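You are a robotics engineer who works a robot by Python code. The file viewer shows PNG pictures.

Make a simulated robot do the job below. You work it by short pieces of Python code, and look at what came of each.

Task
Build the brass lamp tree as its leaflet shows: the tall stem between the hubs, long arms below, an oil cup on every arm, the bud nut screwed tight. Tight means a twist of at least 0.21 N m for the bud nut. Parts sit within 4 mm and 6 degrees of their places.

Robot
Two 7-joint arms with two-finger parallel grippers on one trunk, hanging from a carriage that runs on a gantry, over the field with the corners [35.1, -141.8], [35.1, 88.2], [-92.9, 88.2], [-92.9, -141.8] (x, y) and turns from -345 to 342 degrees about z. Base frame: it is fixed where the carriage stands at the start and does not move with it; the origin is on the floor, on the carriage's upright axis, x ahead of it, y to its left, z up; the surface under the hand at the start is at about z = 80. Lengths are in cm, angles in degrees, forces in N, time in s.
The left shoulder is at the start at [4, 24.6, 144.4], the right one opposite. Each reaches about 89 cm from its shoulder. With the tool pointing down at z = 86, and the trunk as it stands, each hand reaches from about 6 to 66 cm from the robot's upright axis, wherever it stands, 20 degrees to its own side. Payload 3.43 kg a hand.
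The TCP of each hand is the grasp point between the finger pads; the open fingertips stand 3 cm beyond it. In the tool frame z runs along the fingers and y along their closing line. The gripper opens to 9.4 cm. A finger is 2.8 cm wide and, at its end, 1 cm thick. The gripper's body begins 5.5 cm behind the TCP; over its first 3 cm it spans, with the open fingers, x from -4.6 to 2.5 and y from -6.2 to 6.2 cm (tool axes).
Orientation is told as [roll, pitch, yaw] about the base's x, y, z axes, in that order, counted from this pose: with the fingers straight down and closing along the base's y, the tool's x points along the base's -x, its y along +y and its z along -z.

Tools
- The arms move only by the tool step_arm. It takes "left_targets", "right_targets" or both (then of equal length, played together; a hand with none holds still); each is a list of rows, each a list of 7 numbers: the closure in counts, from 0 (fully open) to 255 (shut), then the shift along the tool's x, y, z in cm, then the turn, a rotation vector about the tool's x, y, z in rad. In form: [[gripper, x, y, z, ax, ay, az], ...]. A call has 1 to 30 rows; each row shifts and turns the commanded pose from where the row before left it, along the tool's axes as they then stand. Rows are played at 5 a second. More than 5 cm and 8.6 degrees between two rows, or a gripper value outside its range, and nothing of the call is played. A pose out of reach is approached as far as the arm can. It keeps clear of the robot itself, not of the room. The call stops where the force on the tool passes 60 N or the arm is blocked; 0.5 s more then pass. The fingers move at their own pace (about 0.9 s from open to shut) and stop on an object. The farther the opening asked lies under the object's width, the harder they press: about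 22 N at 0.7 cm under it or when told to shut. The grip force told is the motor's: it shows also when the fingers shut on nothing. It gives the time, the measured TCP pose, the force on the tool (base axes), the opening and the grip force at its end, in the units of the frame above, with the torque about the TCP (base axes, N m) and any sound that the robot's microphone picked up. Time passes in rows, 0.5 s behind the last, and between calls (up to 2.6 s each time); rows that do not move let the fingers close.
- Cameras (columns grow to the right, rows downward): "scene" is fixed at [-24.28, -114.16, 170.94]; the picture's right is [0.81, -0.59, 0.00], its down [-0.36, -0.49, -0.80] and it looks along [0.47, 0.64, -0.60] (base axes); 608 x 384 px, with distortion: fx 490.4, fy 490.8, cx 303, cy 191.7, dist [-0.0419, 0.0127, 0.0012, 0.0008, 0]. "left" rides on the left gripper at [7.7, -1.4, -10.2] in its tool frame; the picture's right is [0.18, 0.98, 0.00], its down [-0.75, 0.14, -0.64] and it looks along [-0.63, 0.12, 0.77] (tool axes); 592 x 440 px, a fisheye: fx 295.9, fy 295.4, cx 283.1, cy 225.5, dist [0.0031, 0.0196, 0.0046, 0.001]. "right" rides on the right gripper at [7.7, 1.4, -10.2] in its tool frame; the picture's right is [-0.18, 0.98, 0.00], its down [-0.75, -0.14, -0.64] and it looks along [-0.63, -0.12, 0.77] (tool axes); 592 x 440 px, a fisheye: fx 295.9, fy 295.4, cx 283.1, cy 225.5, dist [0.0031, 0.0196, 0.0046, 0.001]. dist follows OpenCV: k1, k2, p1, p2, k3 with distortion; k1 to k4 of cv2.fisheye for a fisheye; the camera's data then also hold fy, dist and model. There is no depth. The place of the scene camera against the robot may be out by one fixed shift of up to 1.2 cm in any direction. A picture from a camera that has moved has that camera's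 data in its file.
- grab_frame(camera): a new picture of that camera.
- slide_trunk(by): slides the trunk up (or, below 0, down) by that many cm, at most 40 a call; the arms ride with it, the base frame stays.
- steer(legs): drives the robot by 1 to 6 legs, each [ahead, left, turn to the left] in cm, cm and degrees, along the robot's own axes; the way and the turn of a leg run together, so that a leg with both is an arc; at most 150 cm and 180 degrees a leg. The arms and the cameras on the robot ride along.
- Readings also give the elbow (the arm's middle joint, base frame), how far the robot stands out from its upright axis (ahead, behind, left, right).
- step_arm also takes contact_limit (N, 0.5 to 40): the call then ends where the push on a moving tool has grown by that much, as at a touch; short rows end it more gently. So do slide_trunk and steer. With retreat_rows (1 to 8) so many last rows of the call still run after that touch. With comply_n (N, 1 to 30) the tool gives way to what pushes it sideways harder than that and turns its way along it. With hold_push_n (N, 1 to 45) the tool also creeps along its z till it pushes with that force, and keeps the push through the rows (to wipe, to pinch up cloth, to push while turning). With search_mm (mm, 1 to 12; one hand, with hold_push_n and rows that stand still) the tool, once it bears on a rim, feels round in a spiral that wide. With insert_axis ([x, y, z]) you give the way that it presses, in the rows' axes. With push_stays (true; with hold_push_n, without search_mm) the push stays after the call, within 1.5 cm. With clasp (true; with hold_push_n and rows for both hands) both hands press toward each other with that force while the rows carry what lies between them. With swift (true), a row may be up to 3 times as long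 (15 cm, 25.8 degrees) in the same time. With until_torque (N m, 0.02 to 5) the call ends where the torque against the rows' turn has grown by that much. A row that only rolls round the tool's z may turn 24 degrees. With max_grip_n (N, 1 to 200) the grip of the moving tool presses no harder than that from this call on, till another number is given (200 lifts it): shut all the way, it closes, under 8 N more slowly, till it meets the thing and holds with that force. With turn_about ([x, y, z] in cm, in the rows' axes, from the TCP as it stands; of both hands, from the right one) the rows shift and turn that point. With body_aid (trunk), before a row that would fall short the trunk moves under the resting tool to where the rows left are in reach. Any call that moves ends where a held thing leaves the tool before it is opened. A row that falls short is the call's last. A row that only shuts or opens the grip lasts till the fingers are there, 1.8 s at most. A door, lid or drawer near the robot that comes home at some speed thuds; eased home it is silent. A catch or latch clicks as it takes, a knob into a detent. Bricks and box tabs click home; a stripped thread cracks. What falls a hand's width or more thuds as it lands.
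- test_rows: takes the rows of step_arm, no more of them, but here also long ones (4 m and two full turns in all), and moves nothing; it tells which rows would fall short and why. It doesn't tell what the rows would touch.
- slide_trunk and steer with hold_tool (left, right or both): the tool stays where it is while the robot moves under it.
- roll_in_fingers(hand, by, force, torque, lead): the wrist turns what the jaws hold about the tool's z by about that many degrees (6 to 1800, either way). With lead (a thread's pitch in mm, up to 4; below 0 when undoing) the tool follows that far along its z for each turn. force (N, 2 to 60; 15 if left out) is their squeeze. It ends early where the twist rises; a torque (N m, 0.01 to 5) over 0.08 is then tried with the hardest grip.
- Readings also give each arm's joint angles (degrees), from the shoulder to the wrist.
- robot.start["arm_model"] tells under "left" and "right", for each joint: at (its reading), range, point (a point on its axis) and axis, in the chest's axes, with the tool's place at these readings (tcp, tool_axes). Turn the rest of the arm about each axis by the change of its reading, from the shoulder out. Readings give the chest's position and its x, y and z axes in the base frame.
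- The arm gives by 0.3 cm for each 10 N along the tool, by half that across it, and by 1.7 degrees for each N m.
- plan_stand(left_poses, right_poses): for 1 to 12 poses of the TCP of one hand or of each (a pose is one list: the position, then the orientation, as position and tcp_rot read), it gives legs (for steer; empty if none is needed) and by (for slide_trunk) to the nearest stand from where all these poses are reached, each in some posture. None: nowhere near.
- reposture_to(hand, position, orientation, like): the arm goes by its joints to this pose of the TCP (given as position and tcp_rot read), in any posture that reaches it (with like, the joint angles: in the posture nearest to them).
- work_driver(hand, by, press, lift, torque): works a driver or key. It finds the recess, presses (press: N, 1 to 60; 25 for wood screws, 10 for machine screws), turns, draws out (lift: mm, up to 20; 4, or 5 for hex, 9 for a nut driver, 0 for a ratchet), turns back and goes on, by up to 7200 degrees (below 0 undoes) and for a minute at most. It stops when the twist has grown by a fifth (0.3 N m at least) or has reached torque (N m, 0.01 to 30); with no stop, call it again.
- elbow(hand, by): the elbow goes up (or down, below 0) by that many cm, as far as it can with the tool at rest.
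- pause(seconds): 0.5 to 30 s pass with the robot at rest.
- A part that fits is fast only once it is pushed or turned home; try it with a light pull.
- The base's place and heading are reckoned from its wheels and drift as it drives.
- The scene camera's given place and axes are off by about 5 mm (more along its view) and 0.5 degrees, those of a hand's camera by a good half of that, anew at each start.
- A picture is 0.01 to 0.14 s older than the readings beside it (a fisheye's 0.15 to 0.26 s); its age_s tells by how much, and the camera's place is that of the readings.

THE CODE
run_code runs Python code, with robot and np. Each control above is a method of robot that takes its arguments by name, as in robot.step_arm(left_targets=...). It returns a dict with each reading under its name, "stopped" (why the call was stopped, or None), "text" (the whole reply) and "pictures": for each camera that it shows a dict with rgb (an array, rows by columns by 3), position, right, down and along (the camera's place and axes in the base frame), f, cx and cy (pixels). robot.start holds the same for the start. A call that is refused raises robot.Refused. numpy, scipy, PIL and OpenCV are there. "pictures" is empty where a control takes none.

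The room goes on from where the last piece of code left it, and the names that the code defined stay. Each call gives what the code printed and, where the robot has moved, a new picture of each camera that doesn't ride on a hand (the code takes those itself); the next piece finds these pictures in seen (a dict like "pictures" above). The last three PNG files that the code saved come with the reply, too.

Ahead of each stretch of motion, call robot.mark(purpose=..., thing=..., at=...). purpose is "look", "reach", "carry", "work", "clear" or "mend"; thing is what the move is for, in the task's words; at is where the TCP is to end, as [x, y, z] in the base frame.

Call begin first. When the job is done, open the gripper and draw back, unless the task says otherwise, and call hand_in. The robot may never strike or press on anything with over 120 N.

Request:
begin()

```text
The code runs in /workdir/runs/start0.
time: 0.0
left_position: [52.99, -5.36, 112.83]
left_tcp_rot: [-0.1, 0.1, 0.0]
left_ft_force: [0.6, 0.9, 0.8]
left_ft_torque: [-0.03, 0.02, -0.04]
left_grip_width: 9.4
left_finger_force: 0.0
left_joint angles: [35.8, -16.0, -32.9, 75.8, 18.0, -115.0, 19.1]
left_elbow: [25.07, 13.76, 120.07]
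right_position: [34.78, -40.47, 111.88]
right_tcp_rot: [0.0, 0.0, 0.0]
right_ft_force: [0.7, 0.0, -0.2]
right_ft_torque: [0.0, -0.01, 0.03]
right_grip_width: 9.41
right_finger_force: 0.1
right_joint angles: [-35.9, 123.7, 5.0, 124.9, -46.4, 3.9, 138.9]
right_elbow: [17.71, -52.72, 158.09]
trunk travel left (down, up): [-59.7, 18.4]
robot x, y, heading: [-0.12, -0.23, -0.2]
stands out: [58.0, 9.4, 31.7, 61.1]
chest position: [-0.05, 0.03, 144.38]
chest axes: [[1.0, 0.0, 0.0], [0.0, 1.0, 0.0], [0.0, 0.0, 1.0]]
at 0 s; pictures: scene
```

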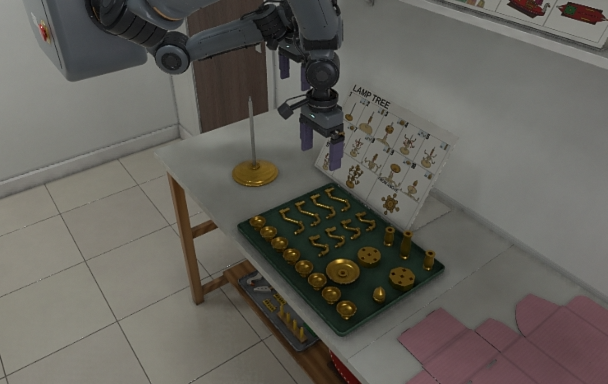

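```python
from PIL import Image
import json
print({k:(v if k not in('pictures','text') else None) for k,v in robot.start.items()})
def save(p,name,scale=1,crop=None):
    im=Image.fromarray(np.asarray(p['rgb']).astype(np.uint8))
    if crop: im=im.crop(crop)
    if scale!=1: im=im.resize((int(im.width*scale),int(im.height*scale)),Image.LANCZOS)
    im.save(name)
S0=robot.start['pictures']['scene']
r=robot.grab_frame(camera='left'); print(r['text']); L0=r['pictures']['left']
r=robot.grab_frame(camera='right'); print(r['text']); R0=r['pictures']['right']
print({k:v for k,v in R0.items() if k!='rgb'})
save(S0,'s.png',4,(210,60,480,350))
save(L0,'l.png',2); save(R0,'r.png',2)
```

```text
{'stopped': None, 'text': None, 'time': 0.0, 'left_position': [52.99, -5.36, 112.83], 'left_tcp_rot': [-0.1, 0.1, 0.0], 'left_ft_force': [0.6, 0.9, 0.8], 'left_ft_torque': [-0.03, 0.02, -0.04], 'left_grip_width': 9.4, 'left_finger_force': 0.0, 'left_joint angles': [35.8, -16.0, -32.9, 75.8, 18.0, -115.0, 19.1], 'left_elbow': [25.07, 13.76, 120.07], 'right_position': [34.78, -40.47, 111.88], 'right_tcp_rot': [0.0, 0.0, 0.0], 'right_ft_force': [0.7, 0.0, -0.2], 'right_ft_torque': [0.0, -0.01, 0.03], 'right_grip_width': 9.41, 'right_finger_force': 0.1, 'right_joint angles': [-35.9, 123.7, 5.0, 124.9, -46.4, 3.9, 138.9], 'right_elbow': [17.71, -52.72, 158.09], 'trunk travel left (down, up)': [-59.7, 18.4], 'robot x, y, heading': [-0.12, -0.23, -0.2], 'stands out': [58.0, 9.4, 31.7, 61.1], 'chest position': [-0.05, 0.03, 144.38], 'chest axes': [[1.0, 0.0, 0.0], [0.0, 1.0, 0.0], [0.0, 0.0, 1.0]], 'pictures': None, 'arm_model': {'left': {'at': [35.83, -15.97, -32.92, 75.78, 18.01, -115.0, 19.1], 'range': [[-66.0, 170.0], [-23.0, 147.0], [-147.0, 147.0], [2.0, 144.0], [-84.0, 84.0], [-115.0, 115.0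], [-172.0, 172.0]], 'point': [[4.0, 17.32, 0.0], [4.0, 24.62, 0.0], [9.72, 21.82, -7.92], [24.92, 13.66, -24.49], [46.36, -3.02, -15.94], [53.05, -5.33, -12.63], [53.05, -5.33, -18.13]], 'axis': [[0.0, -1.0, 0.0], [0.8108, 0.0, 0.5853], [-0.5628, 0.2751, 0.7795], [-0.5758, -0.807, -0.1309], [-0.3998, 0.1383, 0.9061], [-0.327, -0.945, 0.0], [-0.0004, 0.0001, 1.0]], 'slides': [False, False, False, False, False, False, False], 'tcp': [53.06, -5.34, -31.63], 'tool_axes': [[-1.0, -0.0002, -0.0004], [-0.0002, 1.0, -0.0001], [0.0004, -0.0001, -1.0]]}, 'right': {'at': [-35.85, 123.69, 4.97, 124.86, -46.4, 3.94, 138.94], 'range': [[-66.0, 170.0], [-23.0, 147.0], [-147.0, 147.0], [2.0, 144.0], [-84.0, 84.0], [-115.0, 115.0], [-172.0, 172.0]], 'point': [[4.0, -17.32, 0.0], [4.0, -24.62, 0.0], [7.3, -33.07, 4.57], [17.66, -52.66, 13.59], [34.5, -40.13, -5.66], [34.9, -40.48, -13.46], [34.9, -40.48, -18.96]], 'axis': [[0.0, -1.0, 0.0], [-0.8105, 0.0, 0.5857], [0.3249, -0.832, 0.4496], [0.4153, 0.5526, 0.7225], [0.7522, -0.6553, 0.0688], [0.6569, 0.754, 0.0001], [0.0001, 0.0, -1.0]], 'slides': [False, False, False, False, False, False, False], 'tcp': [34.9, -40.48, -32.46], 'tool_axes': [[-1.0, 0.0, -0.0001], [0.0, 1.0, 0.0], [0.0001, 0.0, -1.0]]}}}
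taken
taken
{'position': array([ 27.28, -39.02, 122.17]), 'right': array([ 1.848e-01,  9.828e-01, -5.000e-04]), 'down': array([ 0.7536, -0.1413,  0.642 ]), 'along': array([ 0.6308, -0.119 , -0.7667]), 'f': 295.9, 'cx': 283.1, 'cy': 225.5, 'fy': 295.4, 'dist': array([0.0031, 0.0196, 0.0046, 0.001 ]), 'model': 'fisheye', 'age_s': 0.233}
at 0 s; pictures: s.png, l.png, r.png
```

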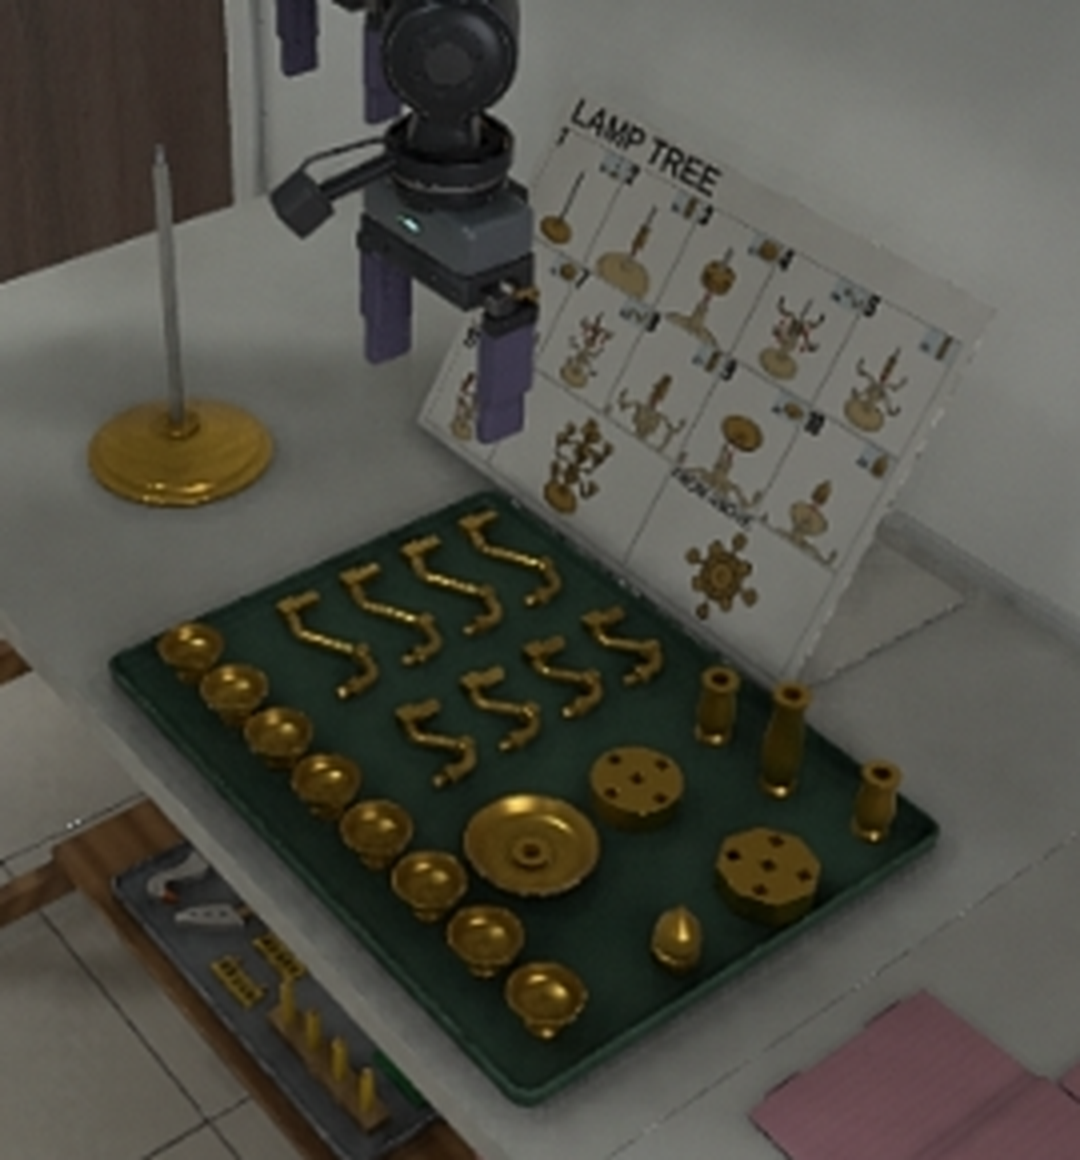

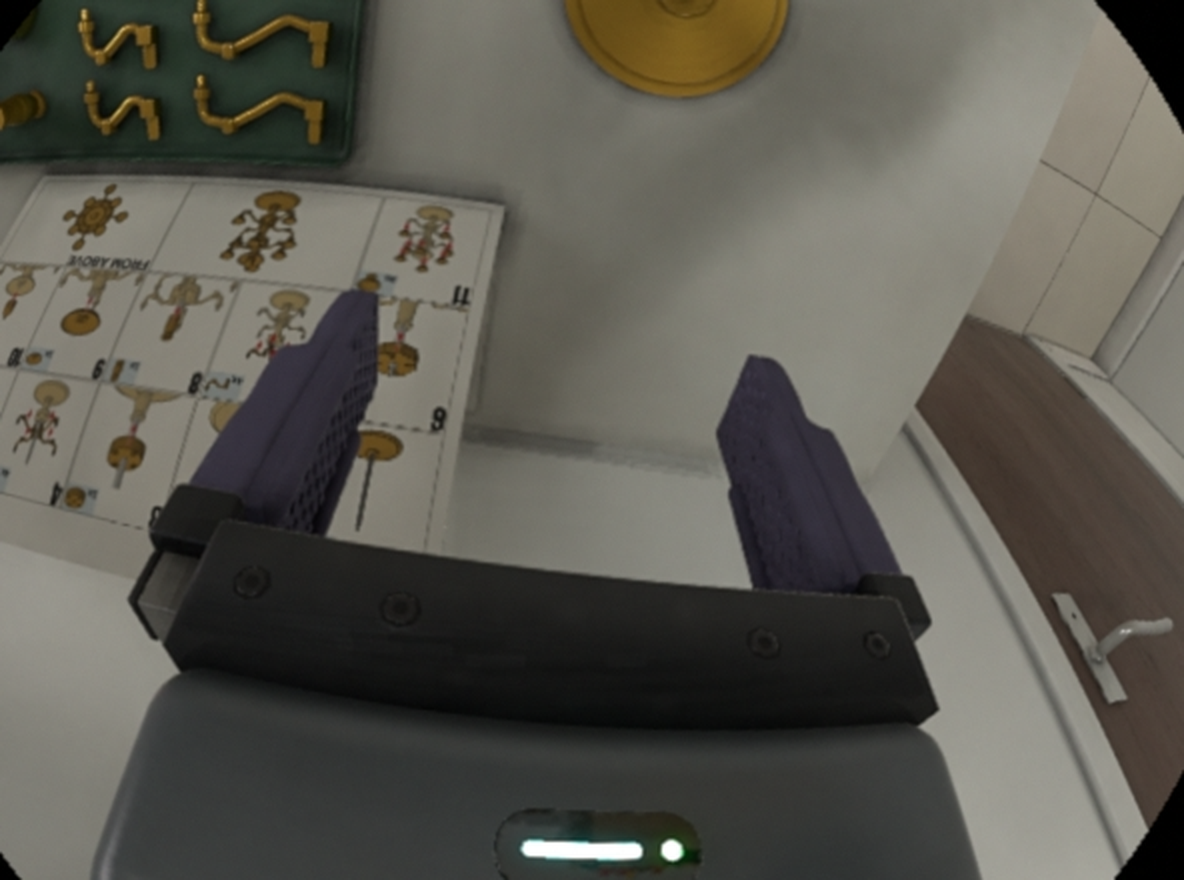

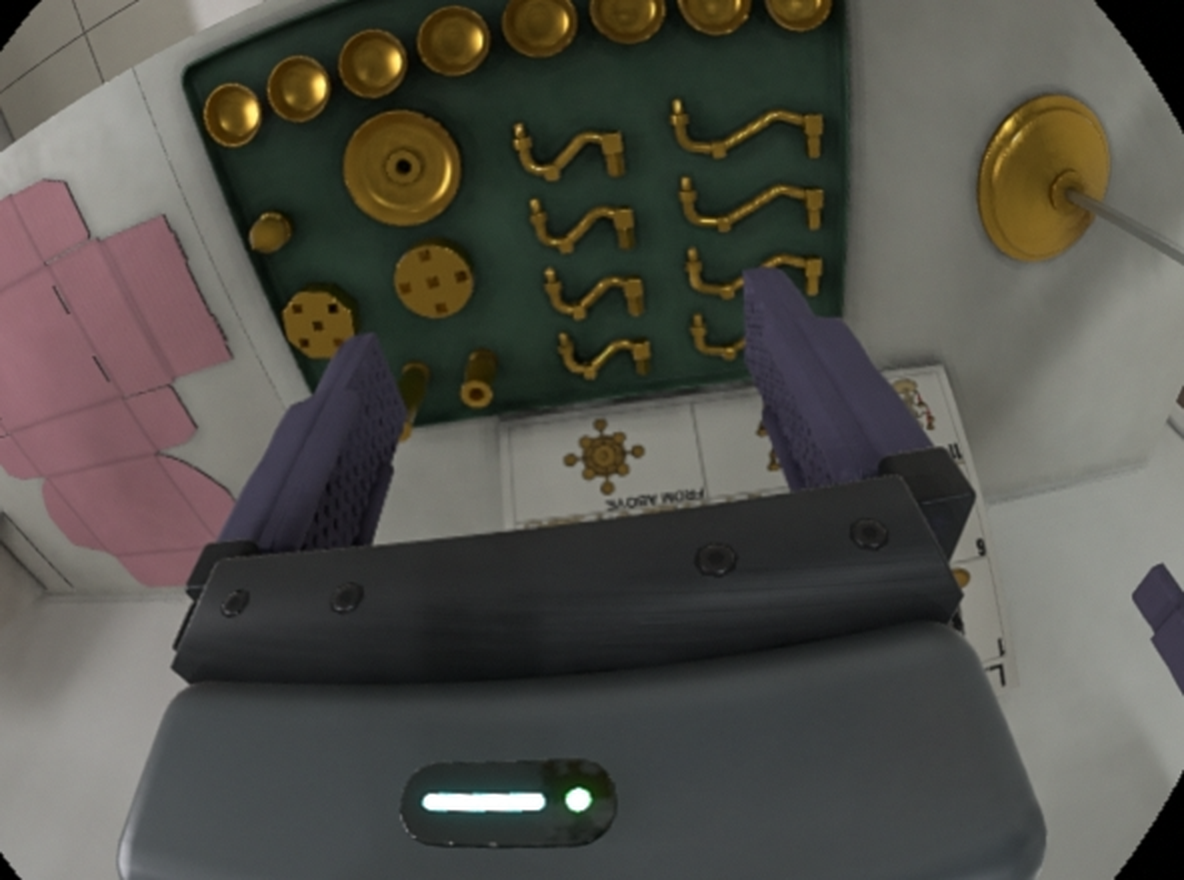

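```python
import cv2
from scipy.spatial.transform import Rotation as Rot
def avg(cam,n=8):
    ps=[robot.grab_frame(camera=cam)['pictures'][cam] for _ in range(n)]
    p=dict(ps[-1]); p['rgb']=np.mean([q['rgb'].astype(float) for q in ps],0); return p
S0=avg('scene',16); L0=avg('left',12); R0=avg('right',12)
print({k:v for k,v in S0.items() if k!='rgb'})
print({k:v for k,v in L0.items() if k!='rgb'})
def camR(p):
    M=np.array([p['right'],p['down'],p['along']],float)
    u,s,vt=np.linalg.svd(M); return u@vt
def proj(p,X):
    X=np.asarray(X,float); sh=X.shape[:-1]; X=X.reshape(-1,3)
    c=(X-np.array(p['position']))@camR(p).T
    d=np.array(p['dist']); fx=p['f']; fy=p.get('fy',fx)
    if p.get('model')=='fisheye':
        r=np.hypot(c[:,0],c[:,1]); th=np.arctan2(r,c[:,2])
        td=th*(1+d[0]*th**2+d[1]*th**4+d[2]*th**6+d[3]*th**8)
        s=td/np.maximum(r,1e-9); x=c[:,0]*s; y=c[:,1]*s
    else:
        a=c[:,0]/c[:,2]; b=c[:,1]/c[:,2]; r2=a*a+b*b
        k=1+d[0]*r2+d[1]*r2**2+d[4]*r2**3
        x=a*k+2*d[2]*a*b+d[3]*(r2+2*a*a); y=b*k+d[2]*(r2+2*b*b)+2*d[3]*a*b
    return np.stack([fx*x+p['cx'],fy*y+p['cy']],-1).reshape(sh+(2,))
def ray(p,uv):
    uv=np.asarray(uv,float); sh=uv.shape[:-1]; uv=uv.reshape(-1,2)
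    d=np.array(p['dist']); fx=p['f']; fy=p.get('fy',fx)
    x=(uv[:,0]-p['cx'])/fx; y=(uv[:,1]-p['cy'])/fy
    if p.get('model')=='fisheye':
        td=np.hypot(x,y); th=td.copy()
        for _ in range(30): th=td/(1+d[0]*th**2+d[1]*th**4+d[2]*th**6+d[3]*th**8)
        s=np.sin(th)/np.maximum(td,1e-9); c=np.stack([x*s,y*s,np.cos(th)],-1)
    else:
        K=np.array([[fx,0,p['cx']],[0,fy,p['cy']],[0,0,1]])
        n=cv2.undistortPoints(uv.reshape(-1,1,2),K,d).reshape(-1,2); c=np.c_[n,np.ones(len(n))]; c/=np.linalg.norm(c,axis=1)[:,None]
    return (c@camR(p)).reshape(sh+(3,))
def onz(p,uv,z):
    d=ray(p,uv); o=np.array(p['position']); t=(z-o[2])/d[...,2]; return o+d*t[...,None]
def tri(*obs):
    A=np.zeros((3,3)); b=np.zeros(3)
    for p,uv in obs:
        d=ray(p,uv); M=np.eye(3)-np.outer(d,d); A+=M; b+=M@np.array(p['position'])
    X=np.linalg.solve(A,b)
    return X,[np.round(proj(p,X)-np.array(uv),1) for p,uv in obs]
def plane_img(p,o,ex,ey,w,h,ppc):
    u,v=np.meshgrid(np.arange(int(w*ppc))/ppc,np.arange(int(h*ppc))/ppc)
    X=np.array(o)+u[...,None]*np.array(ex)+v[...,None]*np.array(ey)
    m=proj(p,X).astype(np.float32)
    return cv2.remap(np.asarray(p['rgb']).astype(np.float32),m[...,0],m[...,1],cv2.INTER_CUBIC)
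def sv(a,name,gain=1): Image.fromarray(np.clip(np.asarray(a)*gain,0,255).astype(np.uint8)).save(name)
def zoom(p,box,s,name,gain=1.4,rot=False):
    x0,y0,x1,y1=box
    a=np.asarray(p['rgb']).astype(np.float32)[y0:y1,x0:x1]
    a=cv2.resize(a,None,fx=s,fy=s,interpolation=cv2.INTER_LANCZOS4)
    if rot: a=a[::-1,::-1]
    sv(a,name,gain)
zoom(S0,(310,80,465,235),8,'s.png',1.6)
zoom(L0,(0,80,260,290),5,'l.png',1.6,True)
zoom(R0,(80,0,440,270),4,'r.png',1.4)
```

```text
{'position': array([ -24.28, -114.16,  170.94]), 'right': array([ 0.8054, -0.5927,  0.    ]), 'down': array([-0.3578, -0.4862, -0.7972]), 'along': array([ 0.4725,  0.6421, -0.6037]), 'f': 490.4, 'cx': 303.0, 'cy': 191.7, 'fy': 490.8, 'dist': array([-0.0419,  0.0127,  0.0012,  0.0008,  0.    ]), 'model': 'radial', 'age_s': 0.029}
{'position': array([ 45.4 ,  -6.81, 122.82]), 'right': array([-1.842e-01,  9.829e-01,  8.000e-04]), 'down': array([0.7536, 0.1407, 0.642 ]), 'along': array([ 0.6309,  0.1188, -0.7667]), 'f': 295.9, 'cx': 283.1, 'cy': 225.5, 'fy': 295.4, 'dist': array([0.0031, 0.0196, 0.0046, 0.001 ]), 'model': 'fisheye', 'age_s': 0.185}
at 0 s; pictures: s.png, l.png, r.png
```

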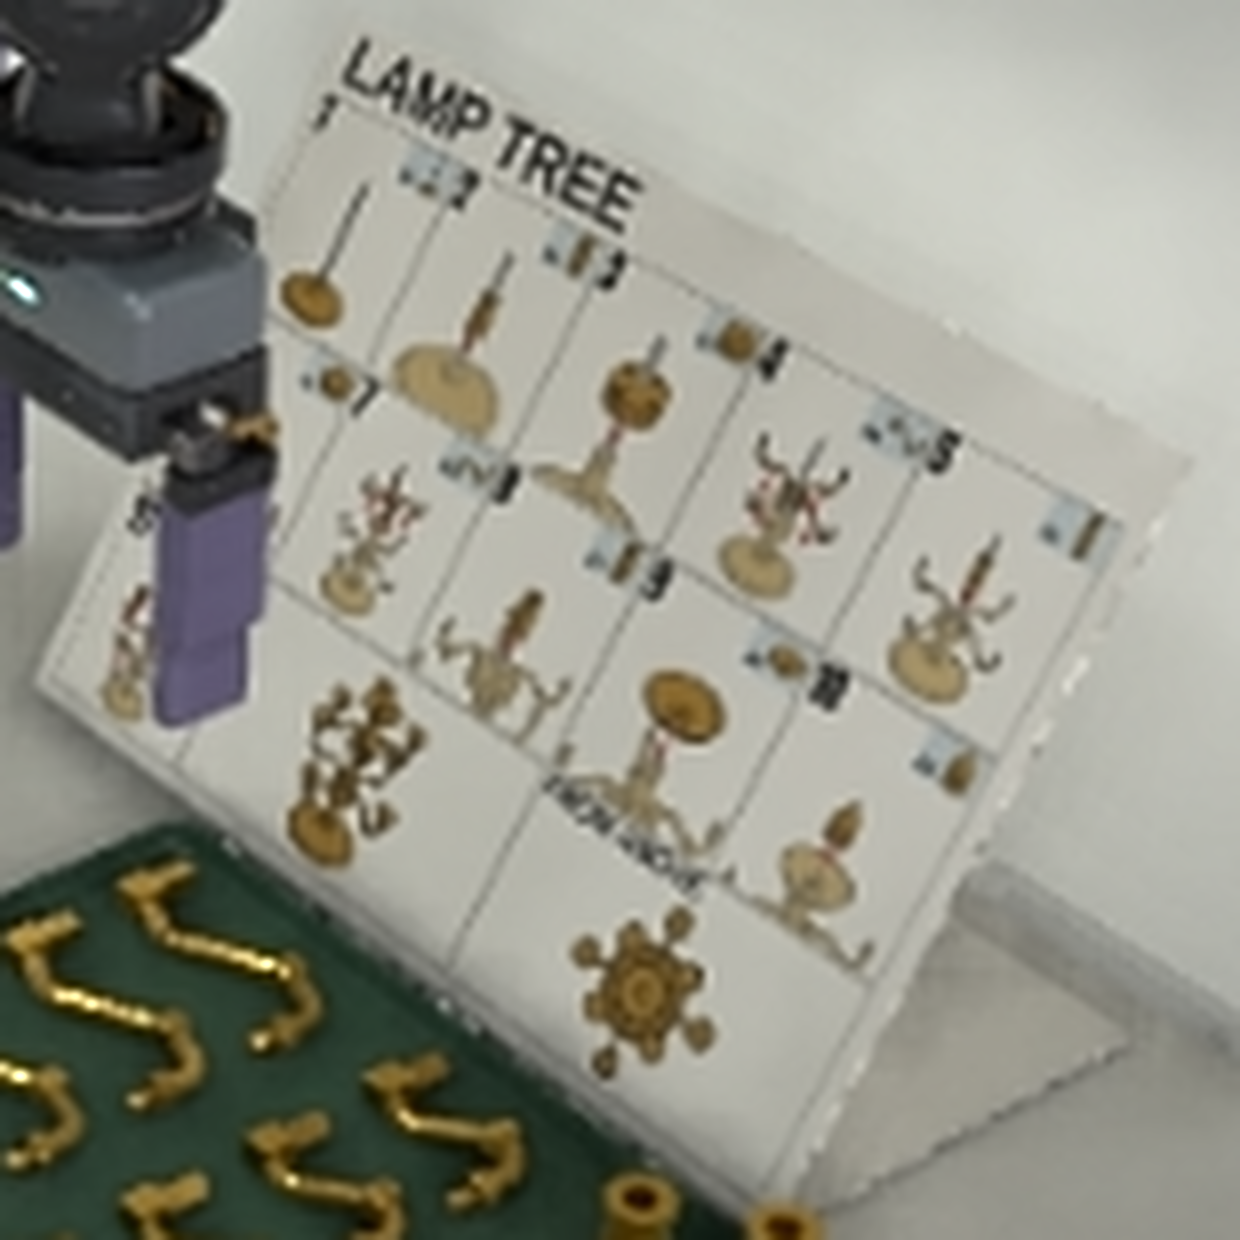

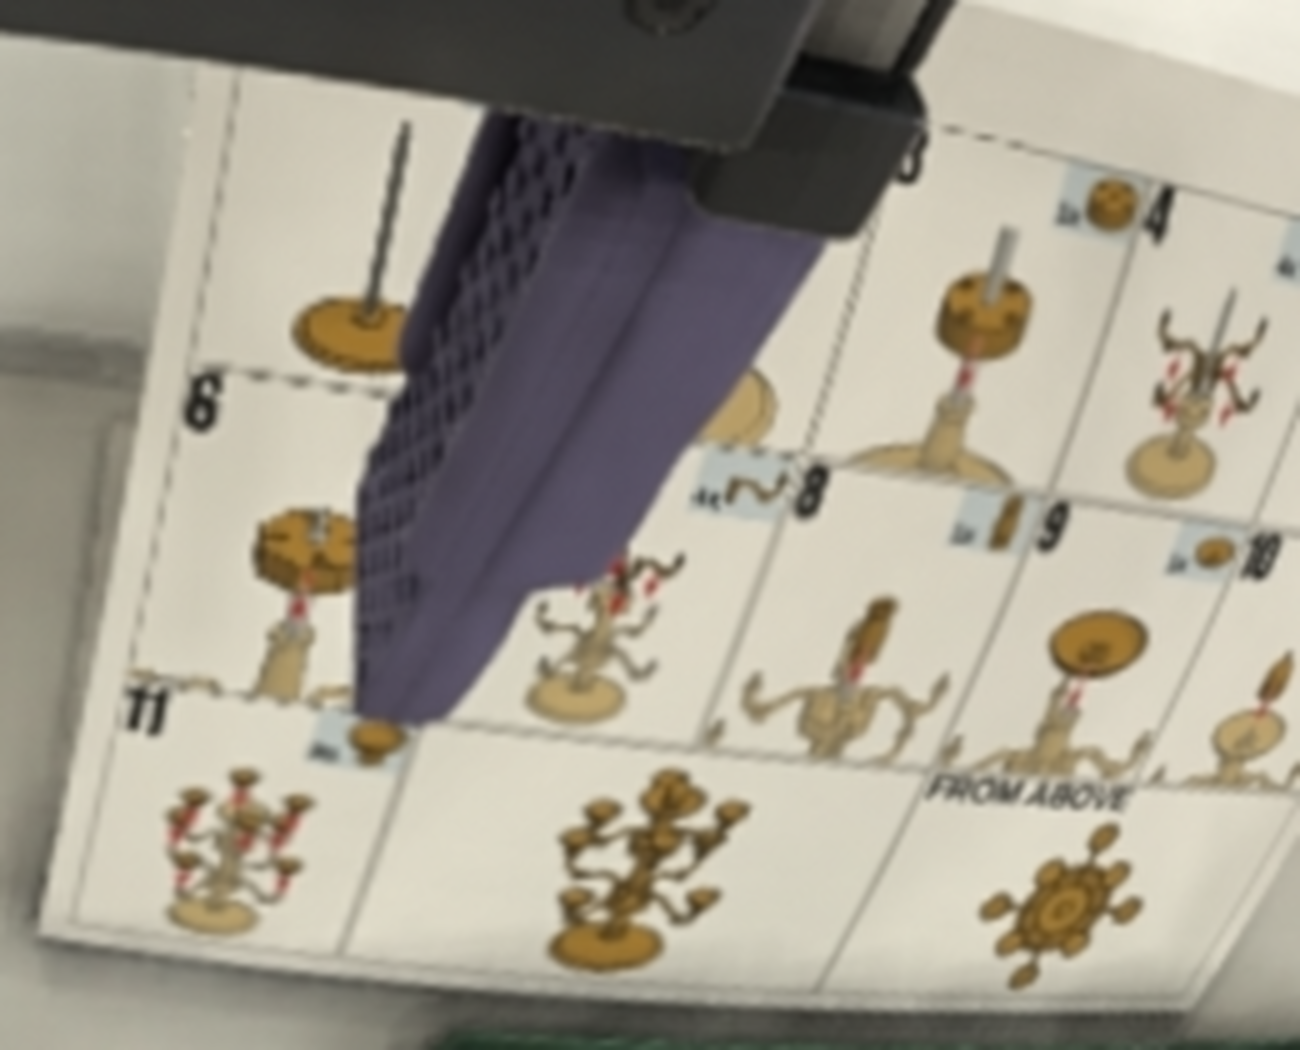

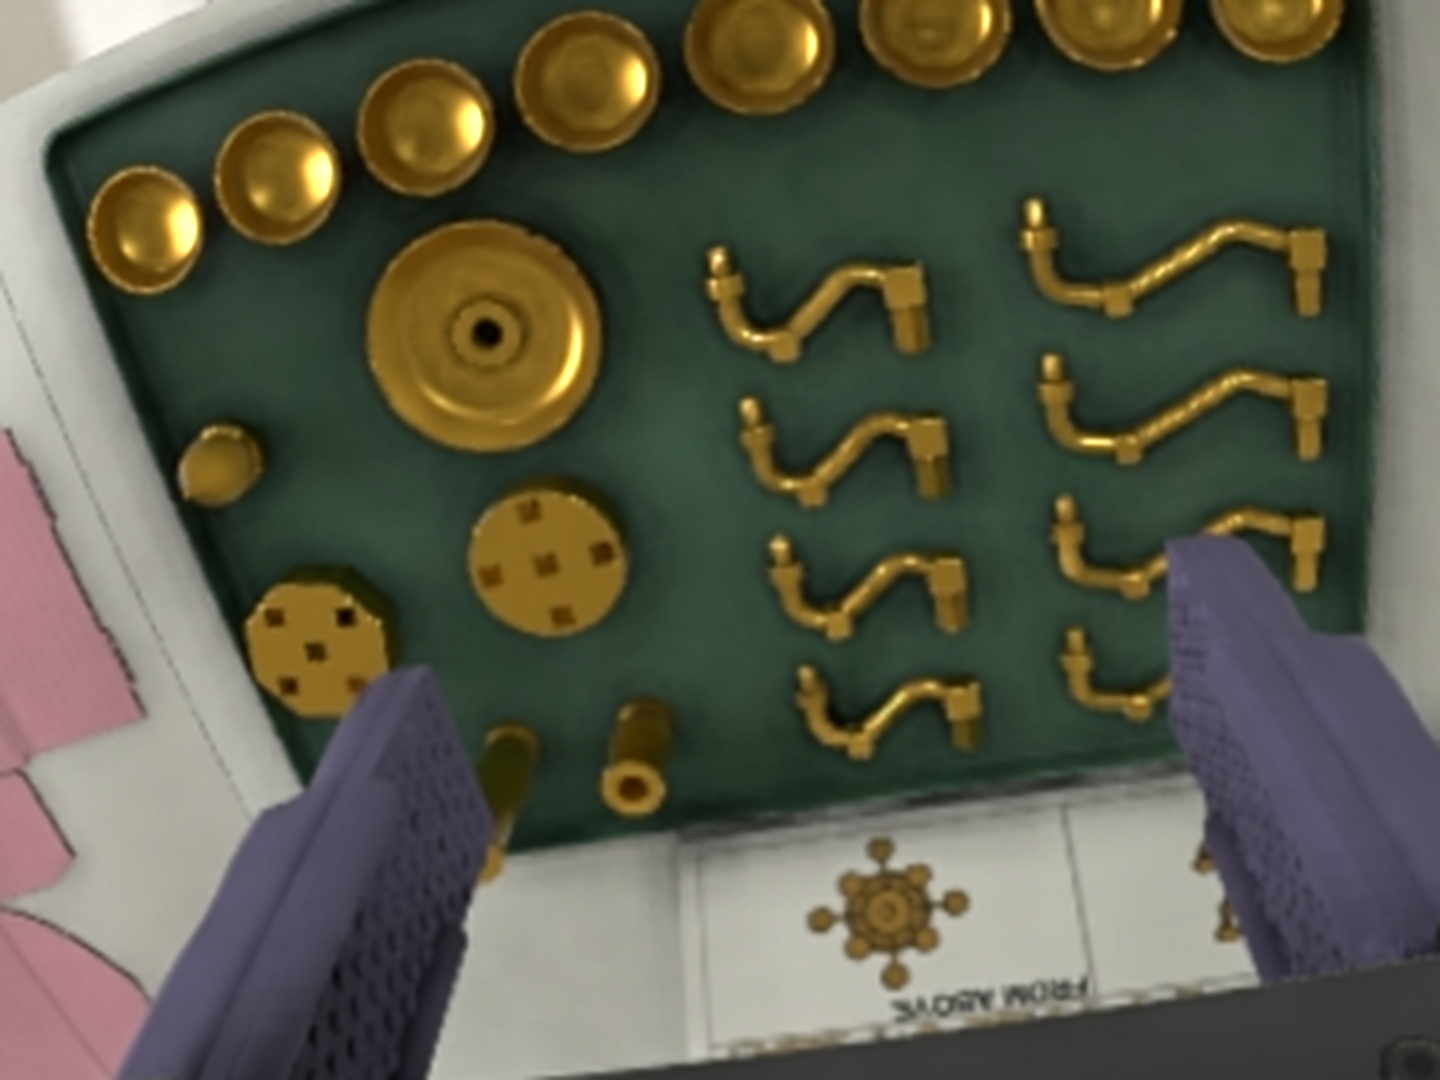

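```python
from PIL import ImageDraw
def zoomg(p,box,s,name,gain=1.4,step=10,pts=None,lines=None):
    x0,y0,x1,y1=box
    a=np.asarray(p['rgb']).astype(np.float32)[y0:y1,x0:x1]
    a=cv2.resize(a,None,fx=s,fy=s,interpolation=cv2.INTER_CUBIC)
    im=Image.fromarray(np.clip(a*gain,0,255).astype(np.uint8)); d=ImageDraw.Draw(im)
    f=lambda u,v:((u-x0+.5)*s-.5,(v-y0+.5)*s-.5)
    if step:
      for u in range((x0//step+1)*step,x1,step):
        X,_=f(u,0); d.line([X,0,X,8],fill=(255,0,0)); d.text((X+2,8),str(u),fill=(255,60,60))
        for v in range((y0//step+1)*step,y1,step):
            X,Y=f(u,v); d.ellipse([X-1,Y-1,X+1,Y+1],fill=(0,255,255))
      for v in range((y0//step+1)*step,y1,step):
        _,Y=f(0,v); d.line([0,Y,8,Y],fill=(255,0,0)); d.text((10,Y-5),str(v),fill=(255,60,60))
    if pts is not None:
        for u,v in np.reshape(pts,(-1,2)):
            X,Y=f(u,v); d.line([X-4,Y,X+4,Y],fill=(255,0,0)); d.line([X,Y-4,X,Y+4],fill=(255,0,0))
    if lines is not None:
        for l in lines: d.line([f(u,v) for u,v in l],fill=(255,0,255))
    im.save(name)
zoomg(S0,(220,85,300,195),10,'a.png',1.5)
zoomg(S0,(310,210,450,340),9,'b.png',1.8)
zoomg(S0,(230,175,390,300),8,'c.png',1.8)
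```

```text
at 0 s; pictures: a.png, b.png, c.png
```

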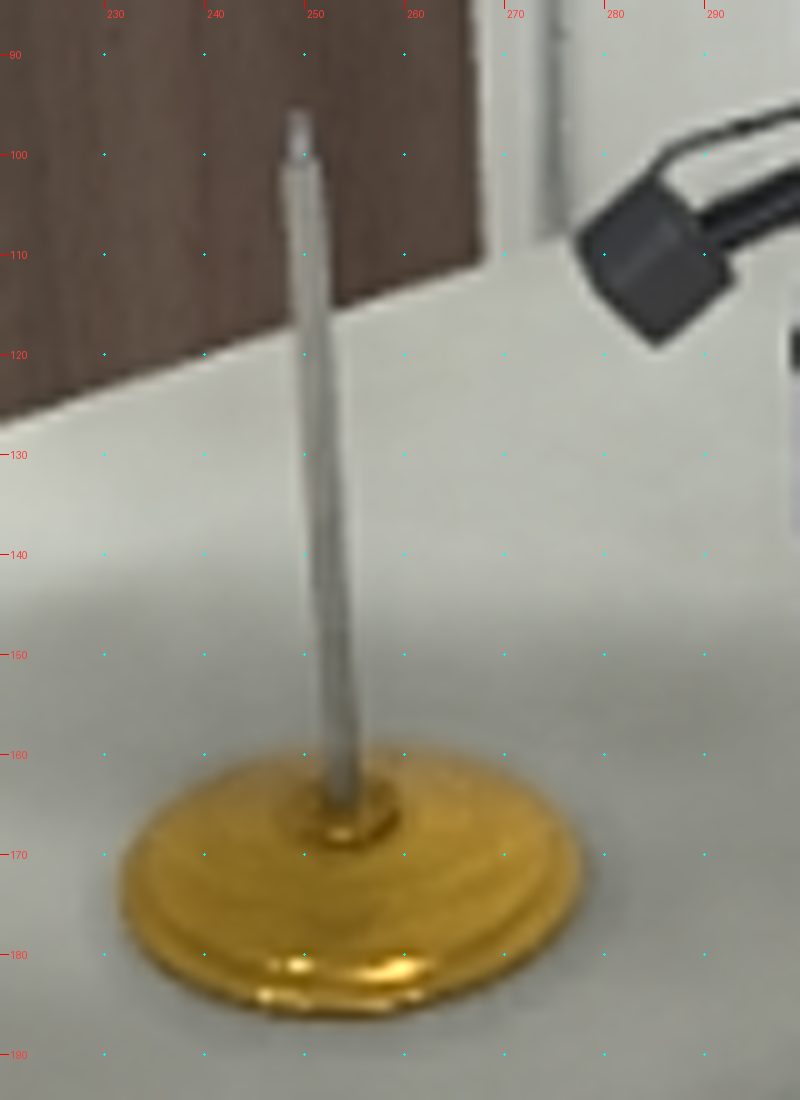

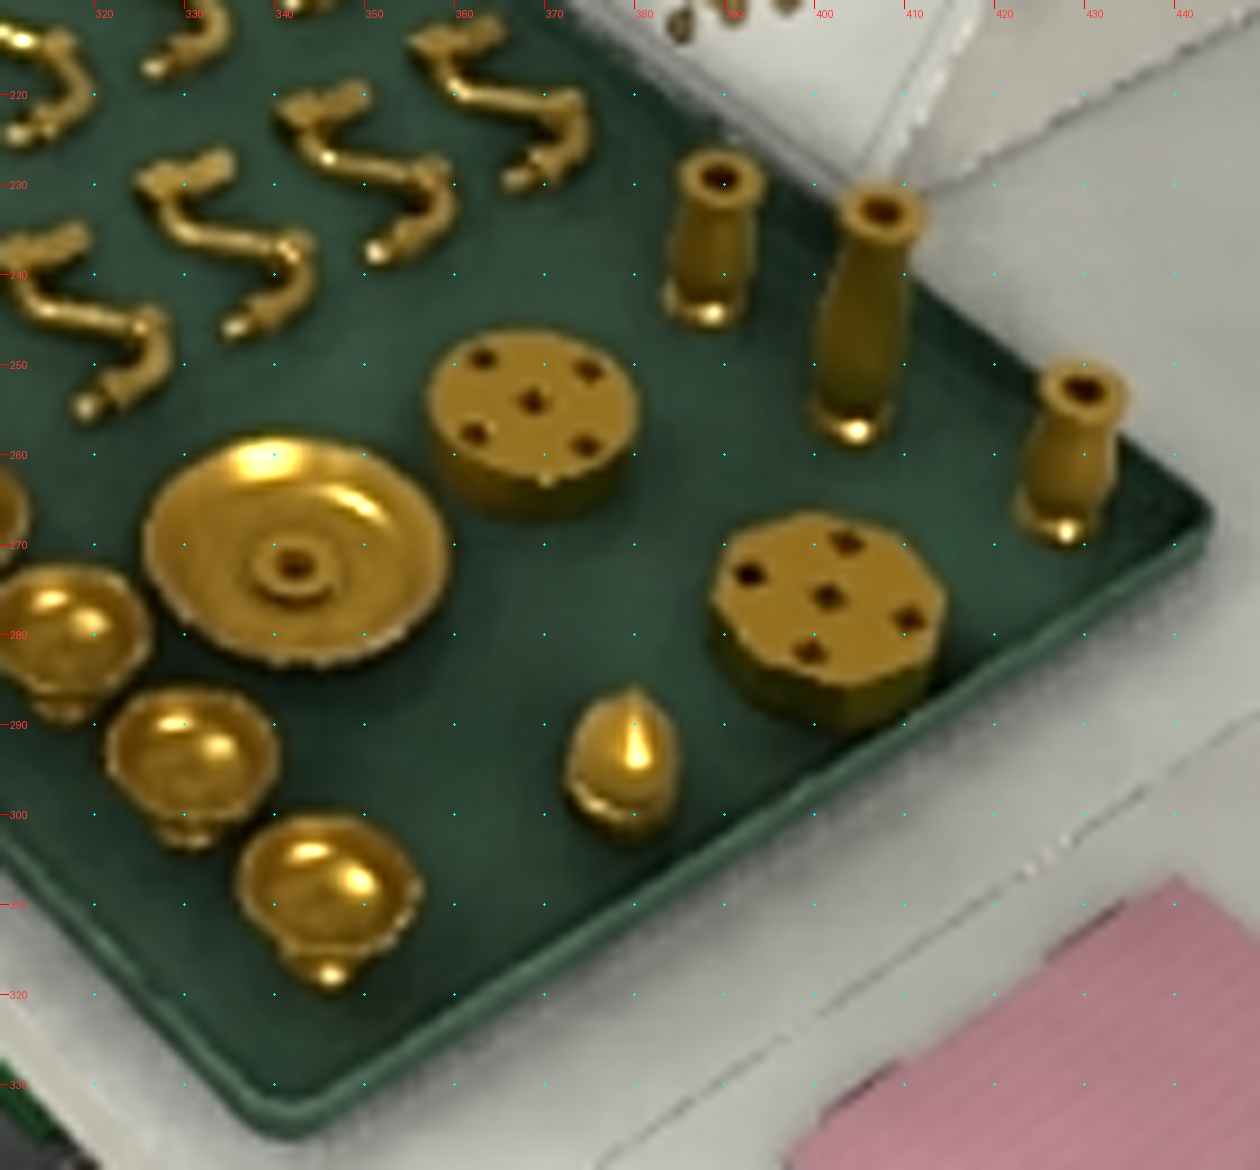

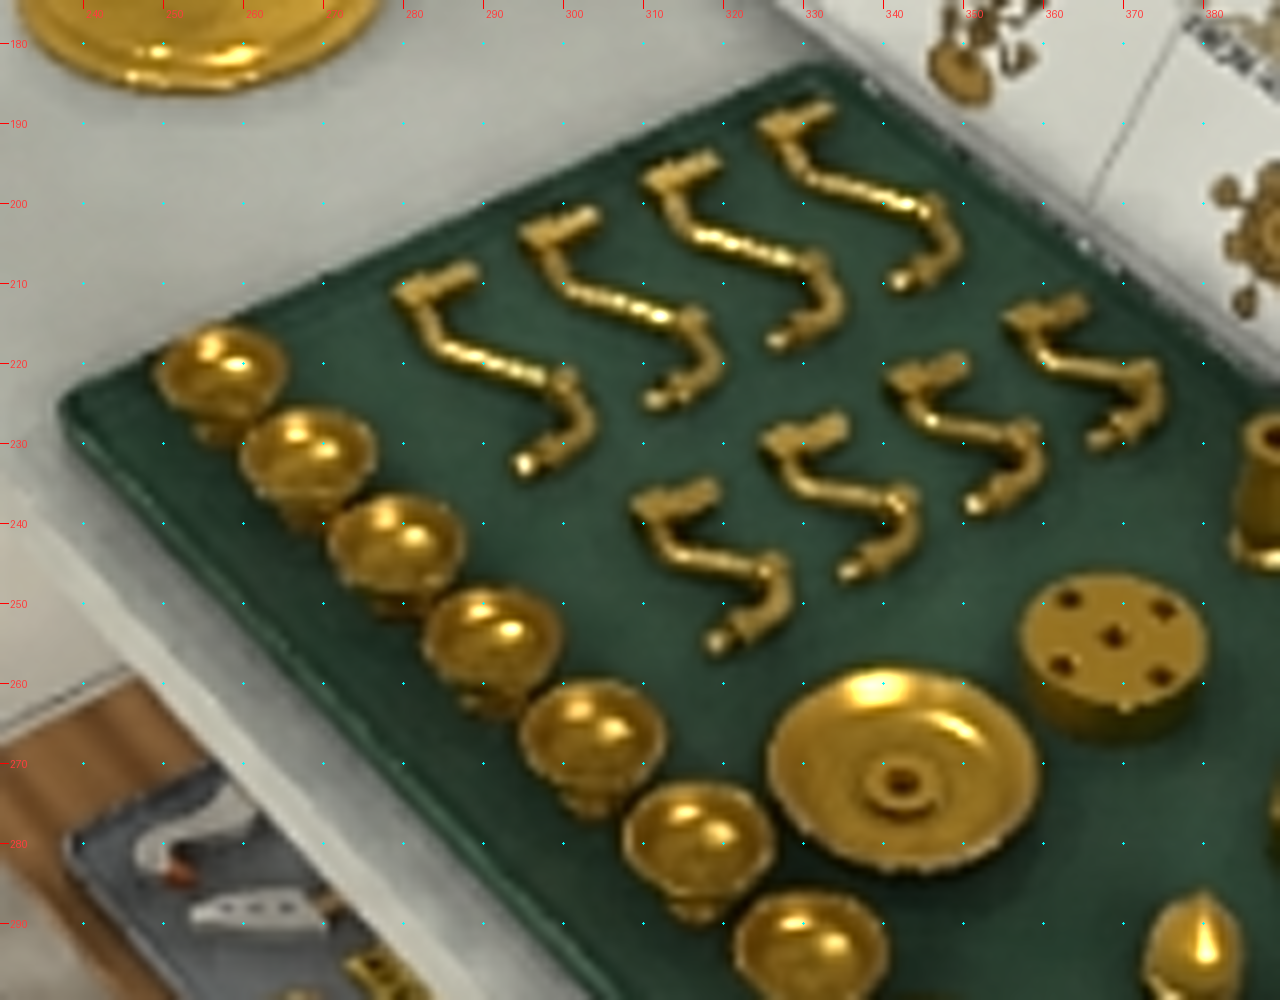

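```python
zoomg(R0,(110,40,270,230),7,'a.png',1.5)
zoomg(R0,(470,30,592,150),9,'b.png',1.5)
zoomg(L0,(0,0,200,90),7,'c.png',1.5)
```

```text
at 0 s; pictures: a.png, b.png, c.png
```

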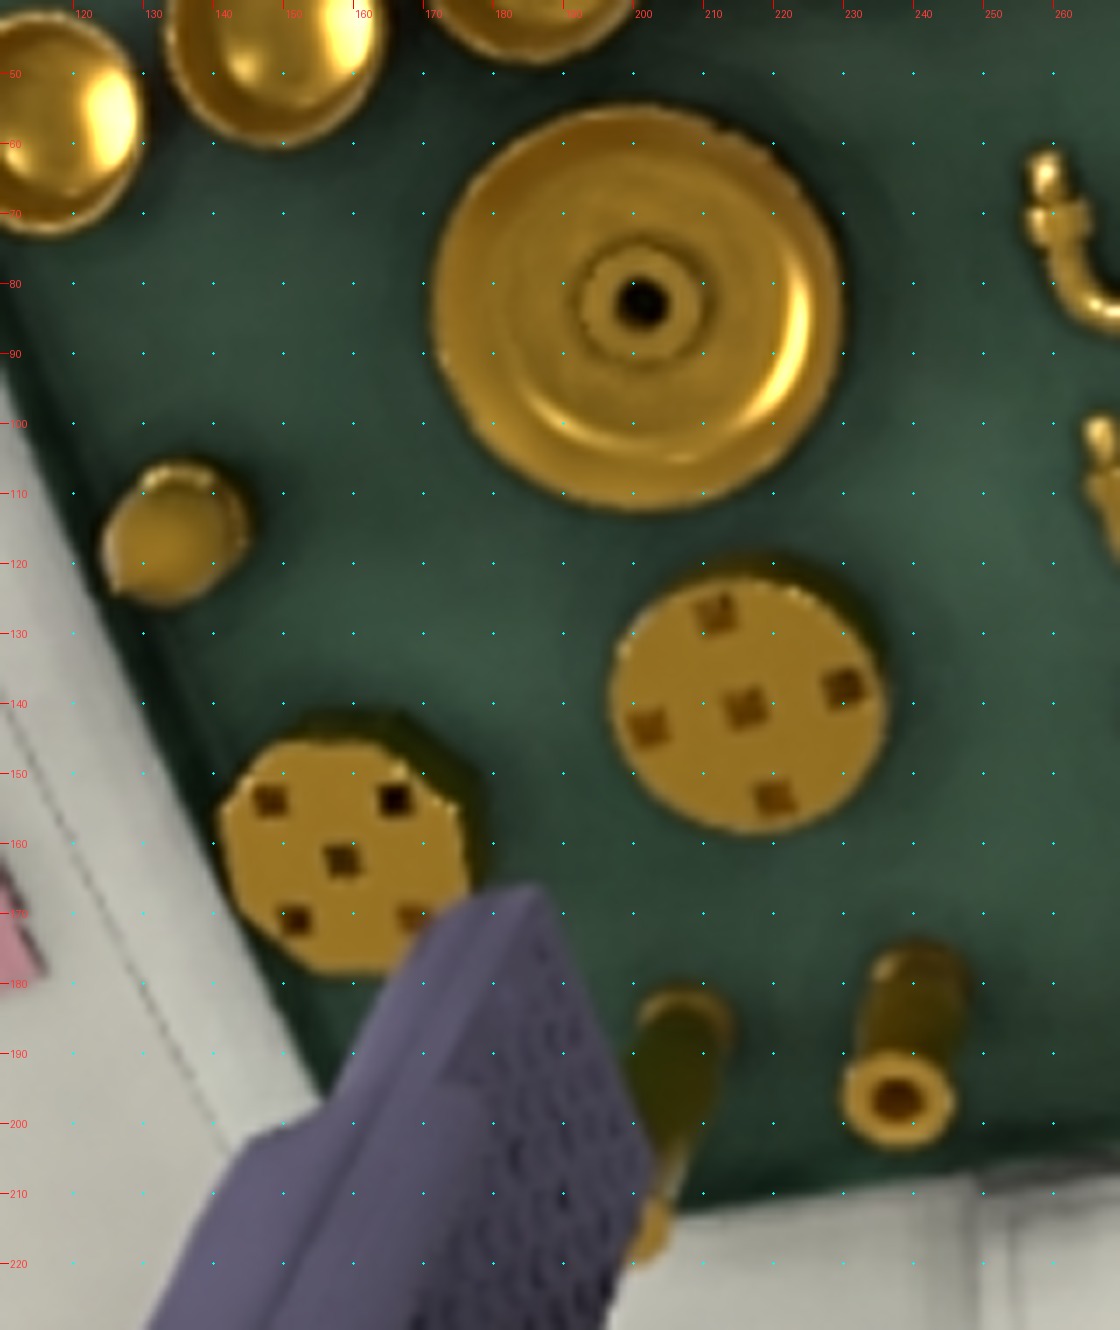

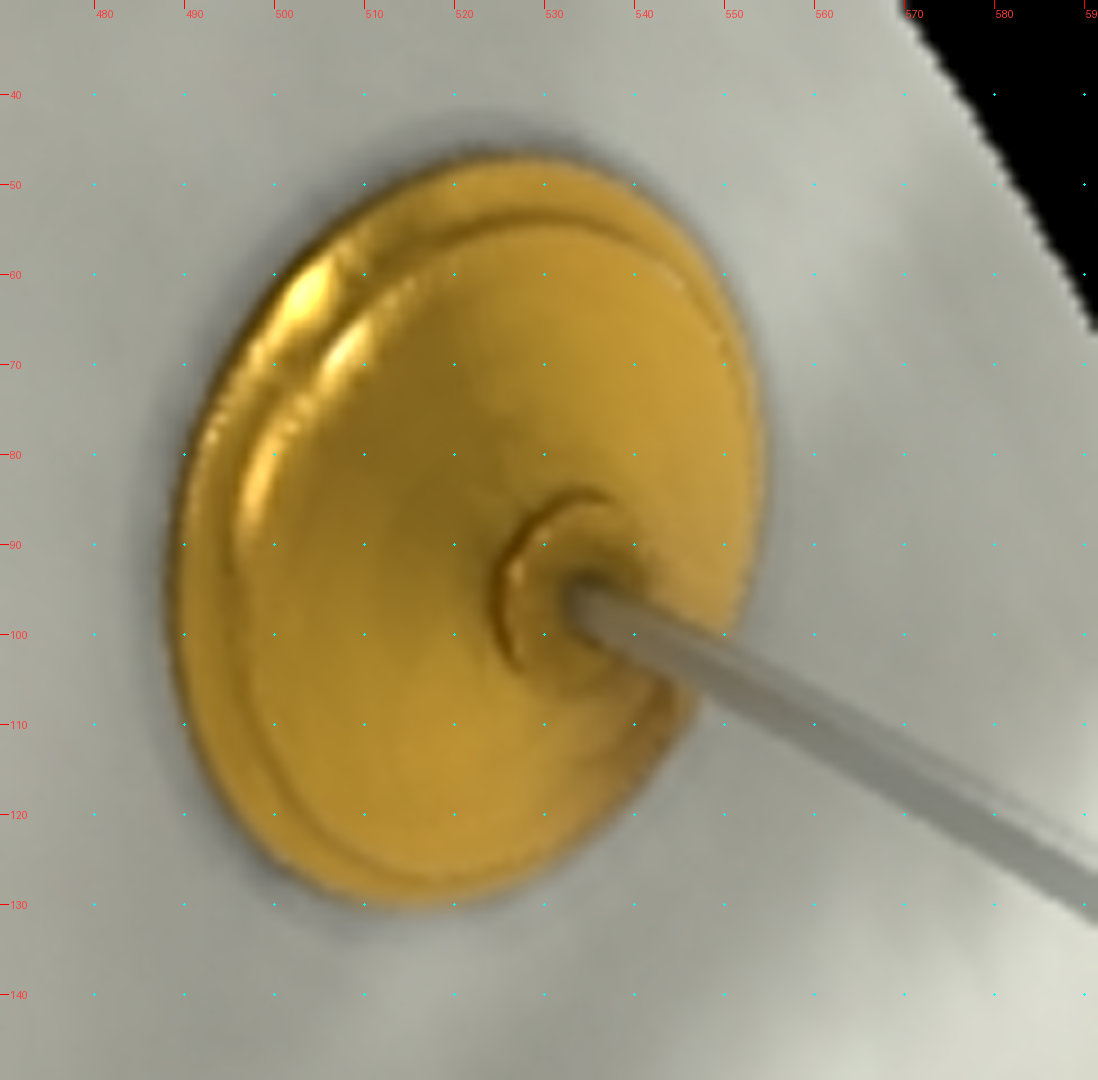

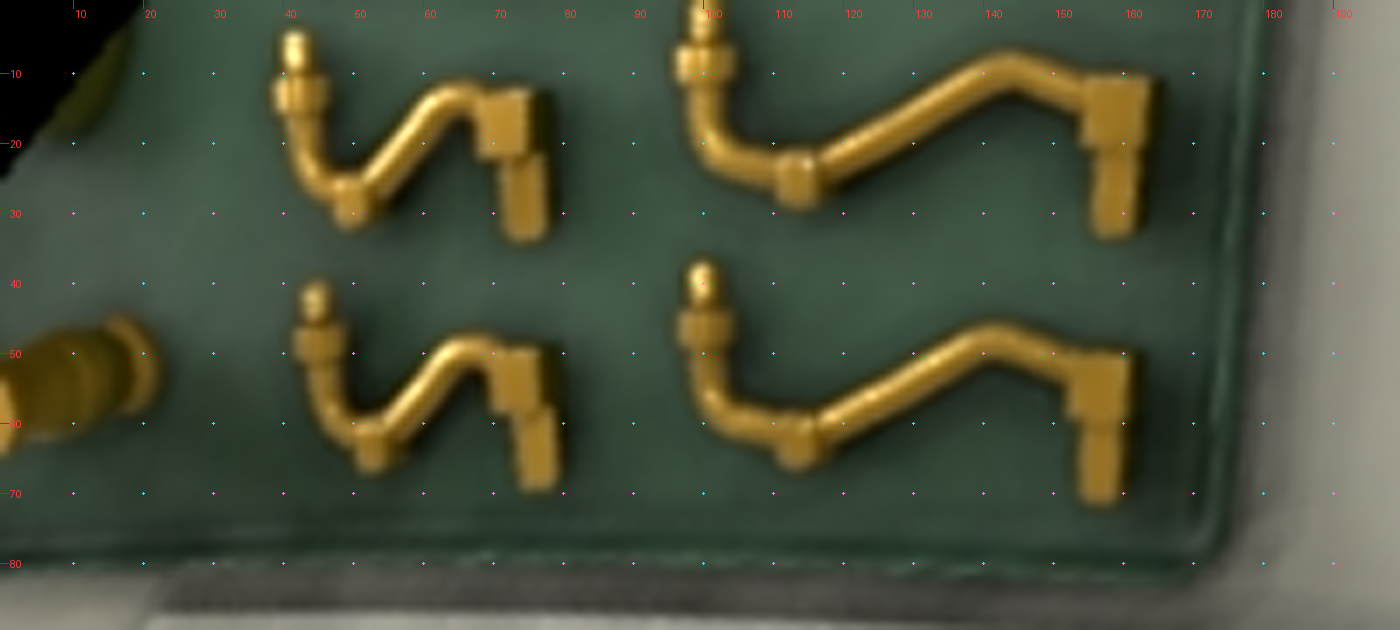

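```python
zoomg(R0,(245,35,425,200),7,'a.png',1.5)
zoomg(L0,(270,0,410,60),9,'b.png',1.5)
zoomg(R0,(90,0,430,85),4,'c.png',1.5)
```

```text
at 0 s; pictures: a.png, b.png, c.png
```

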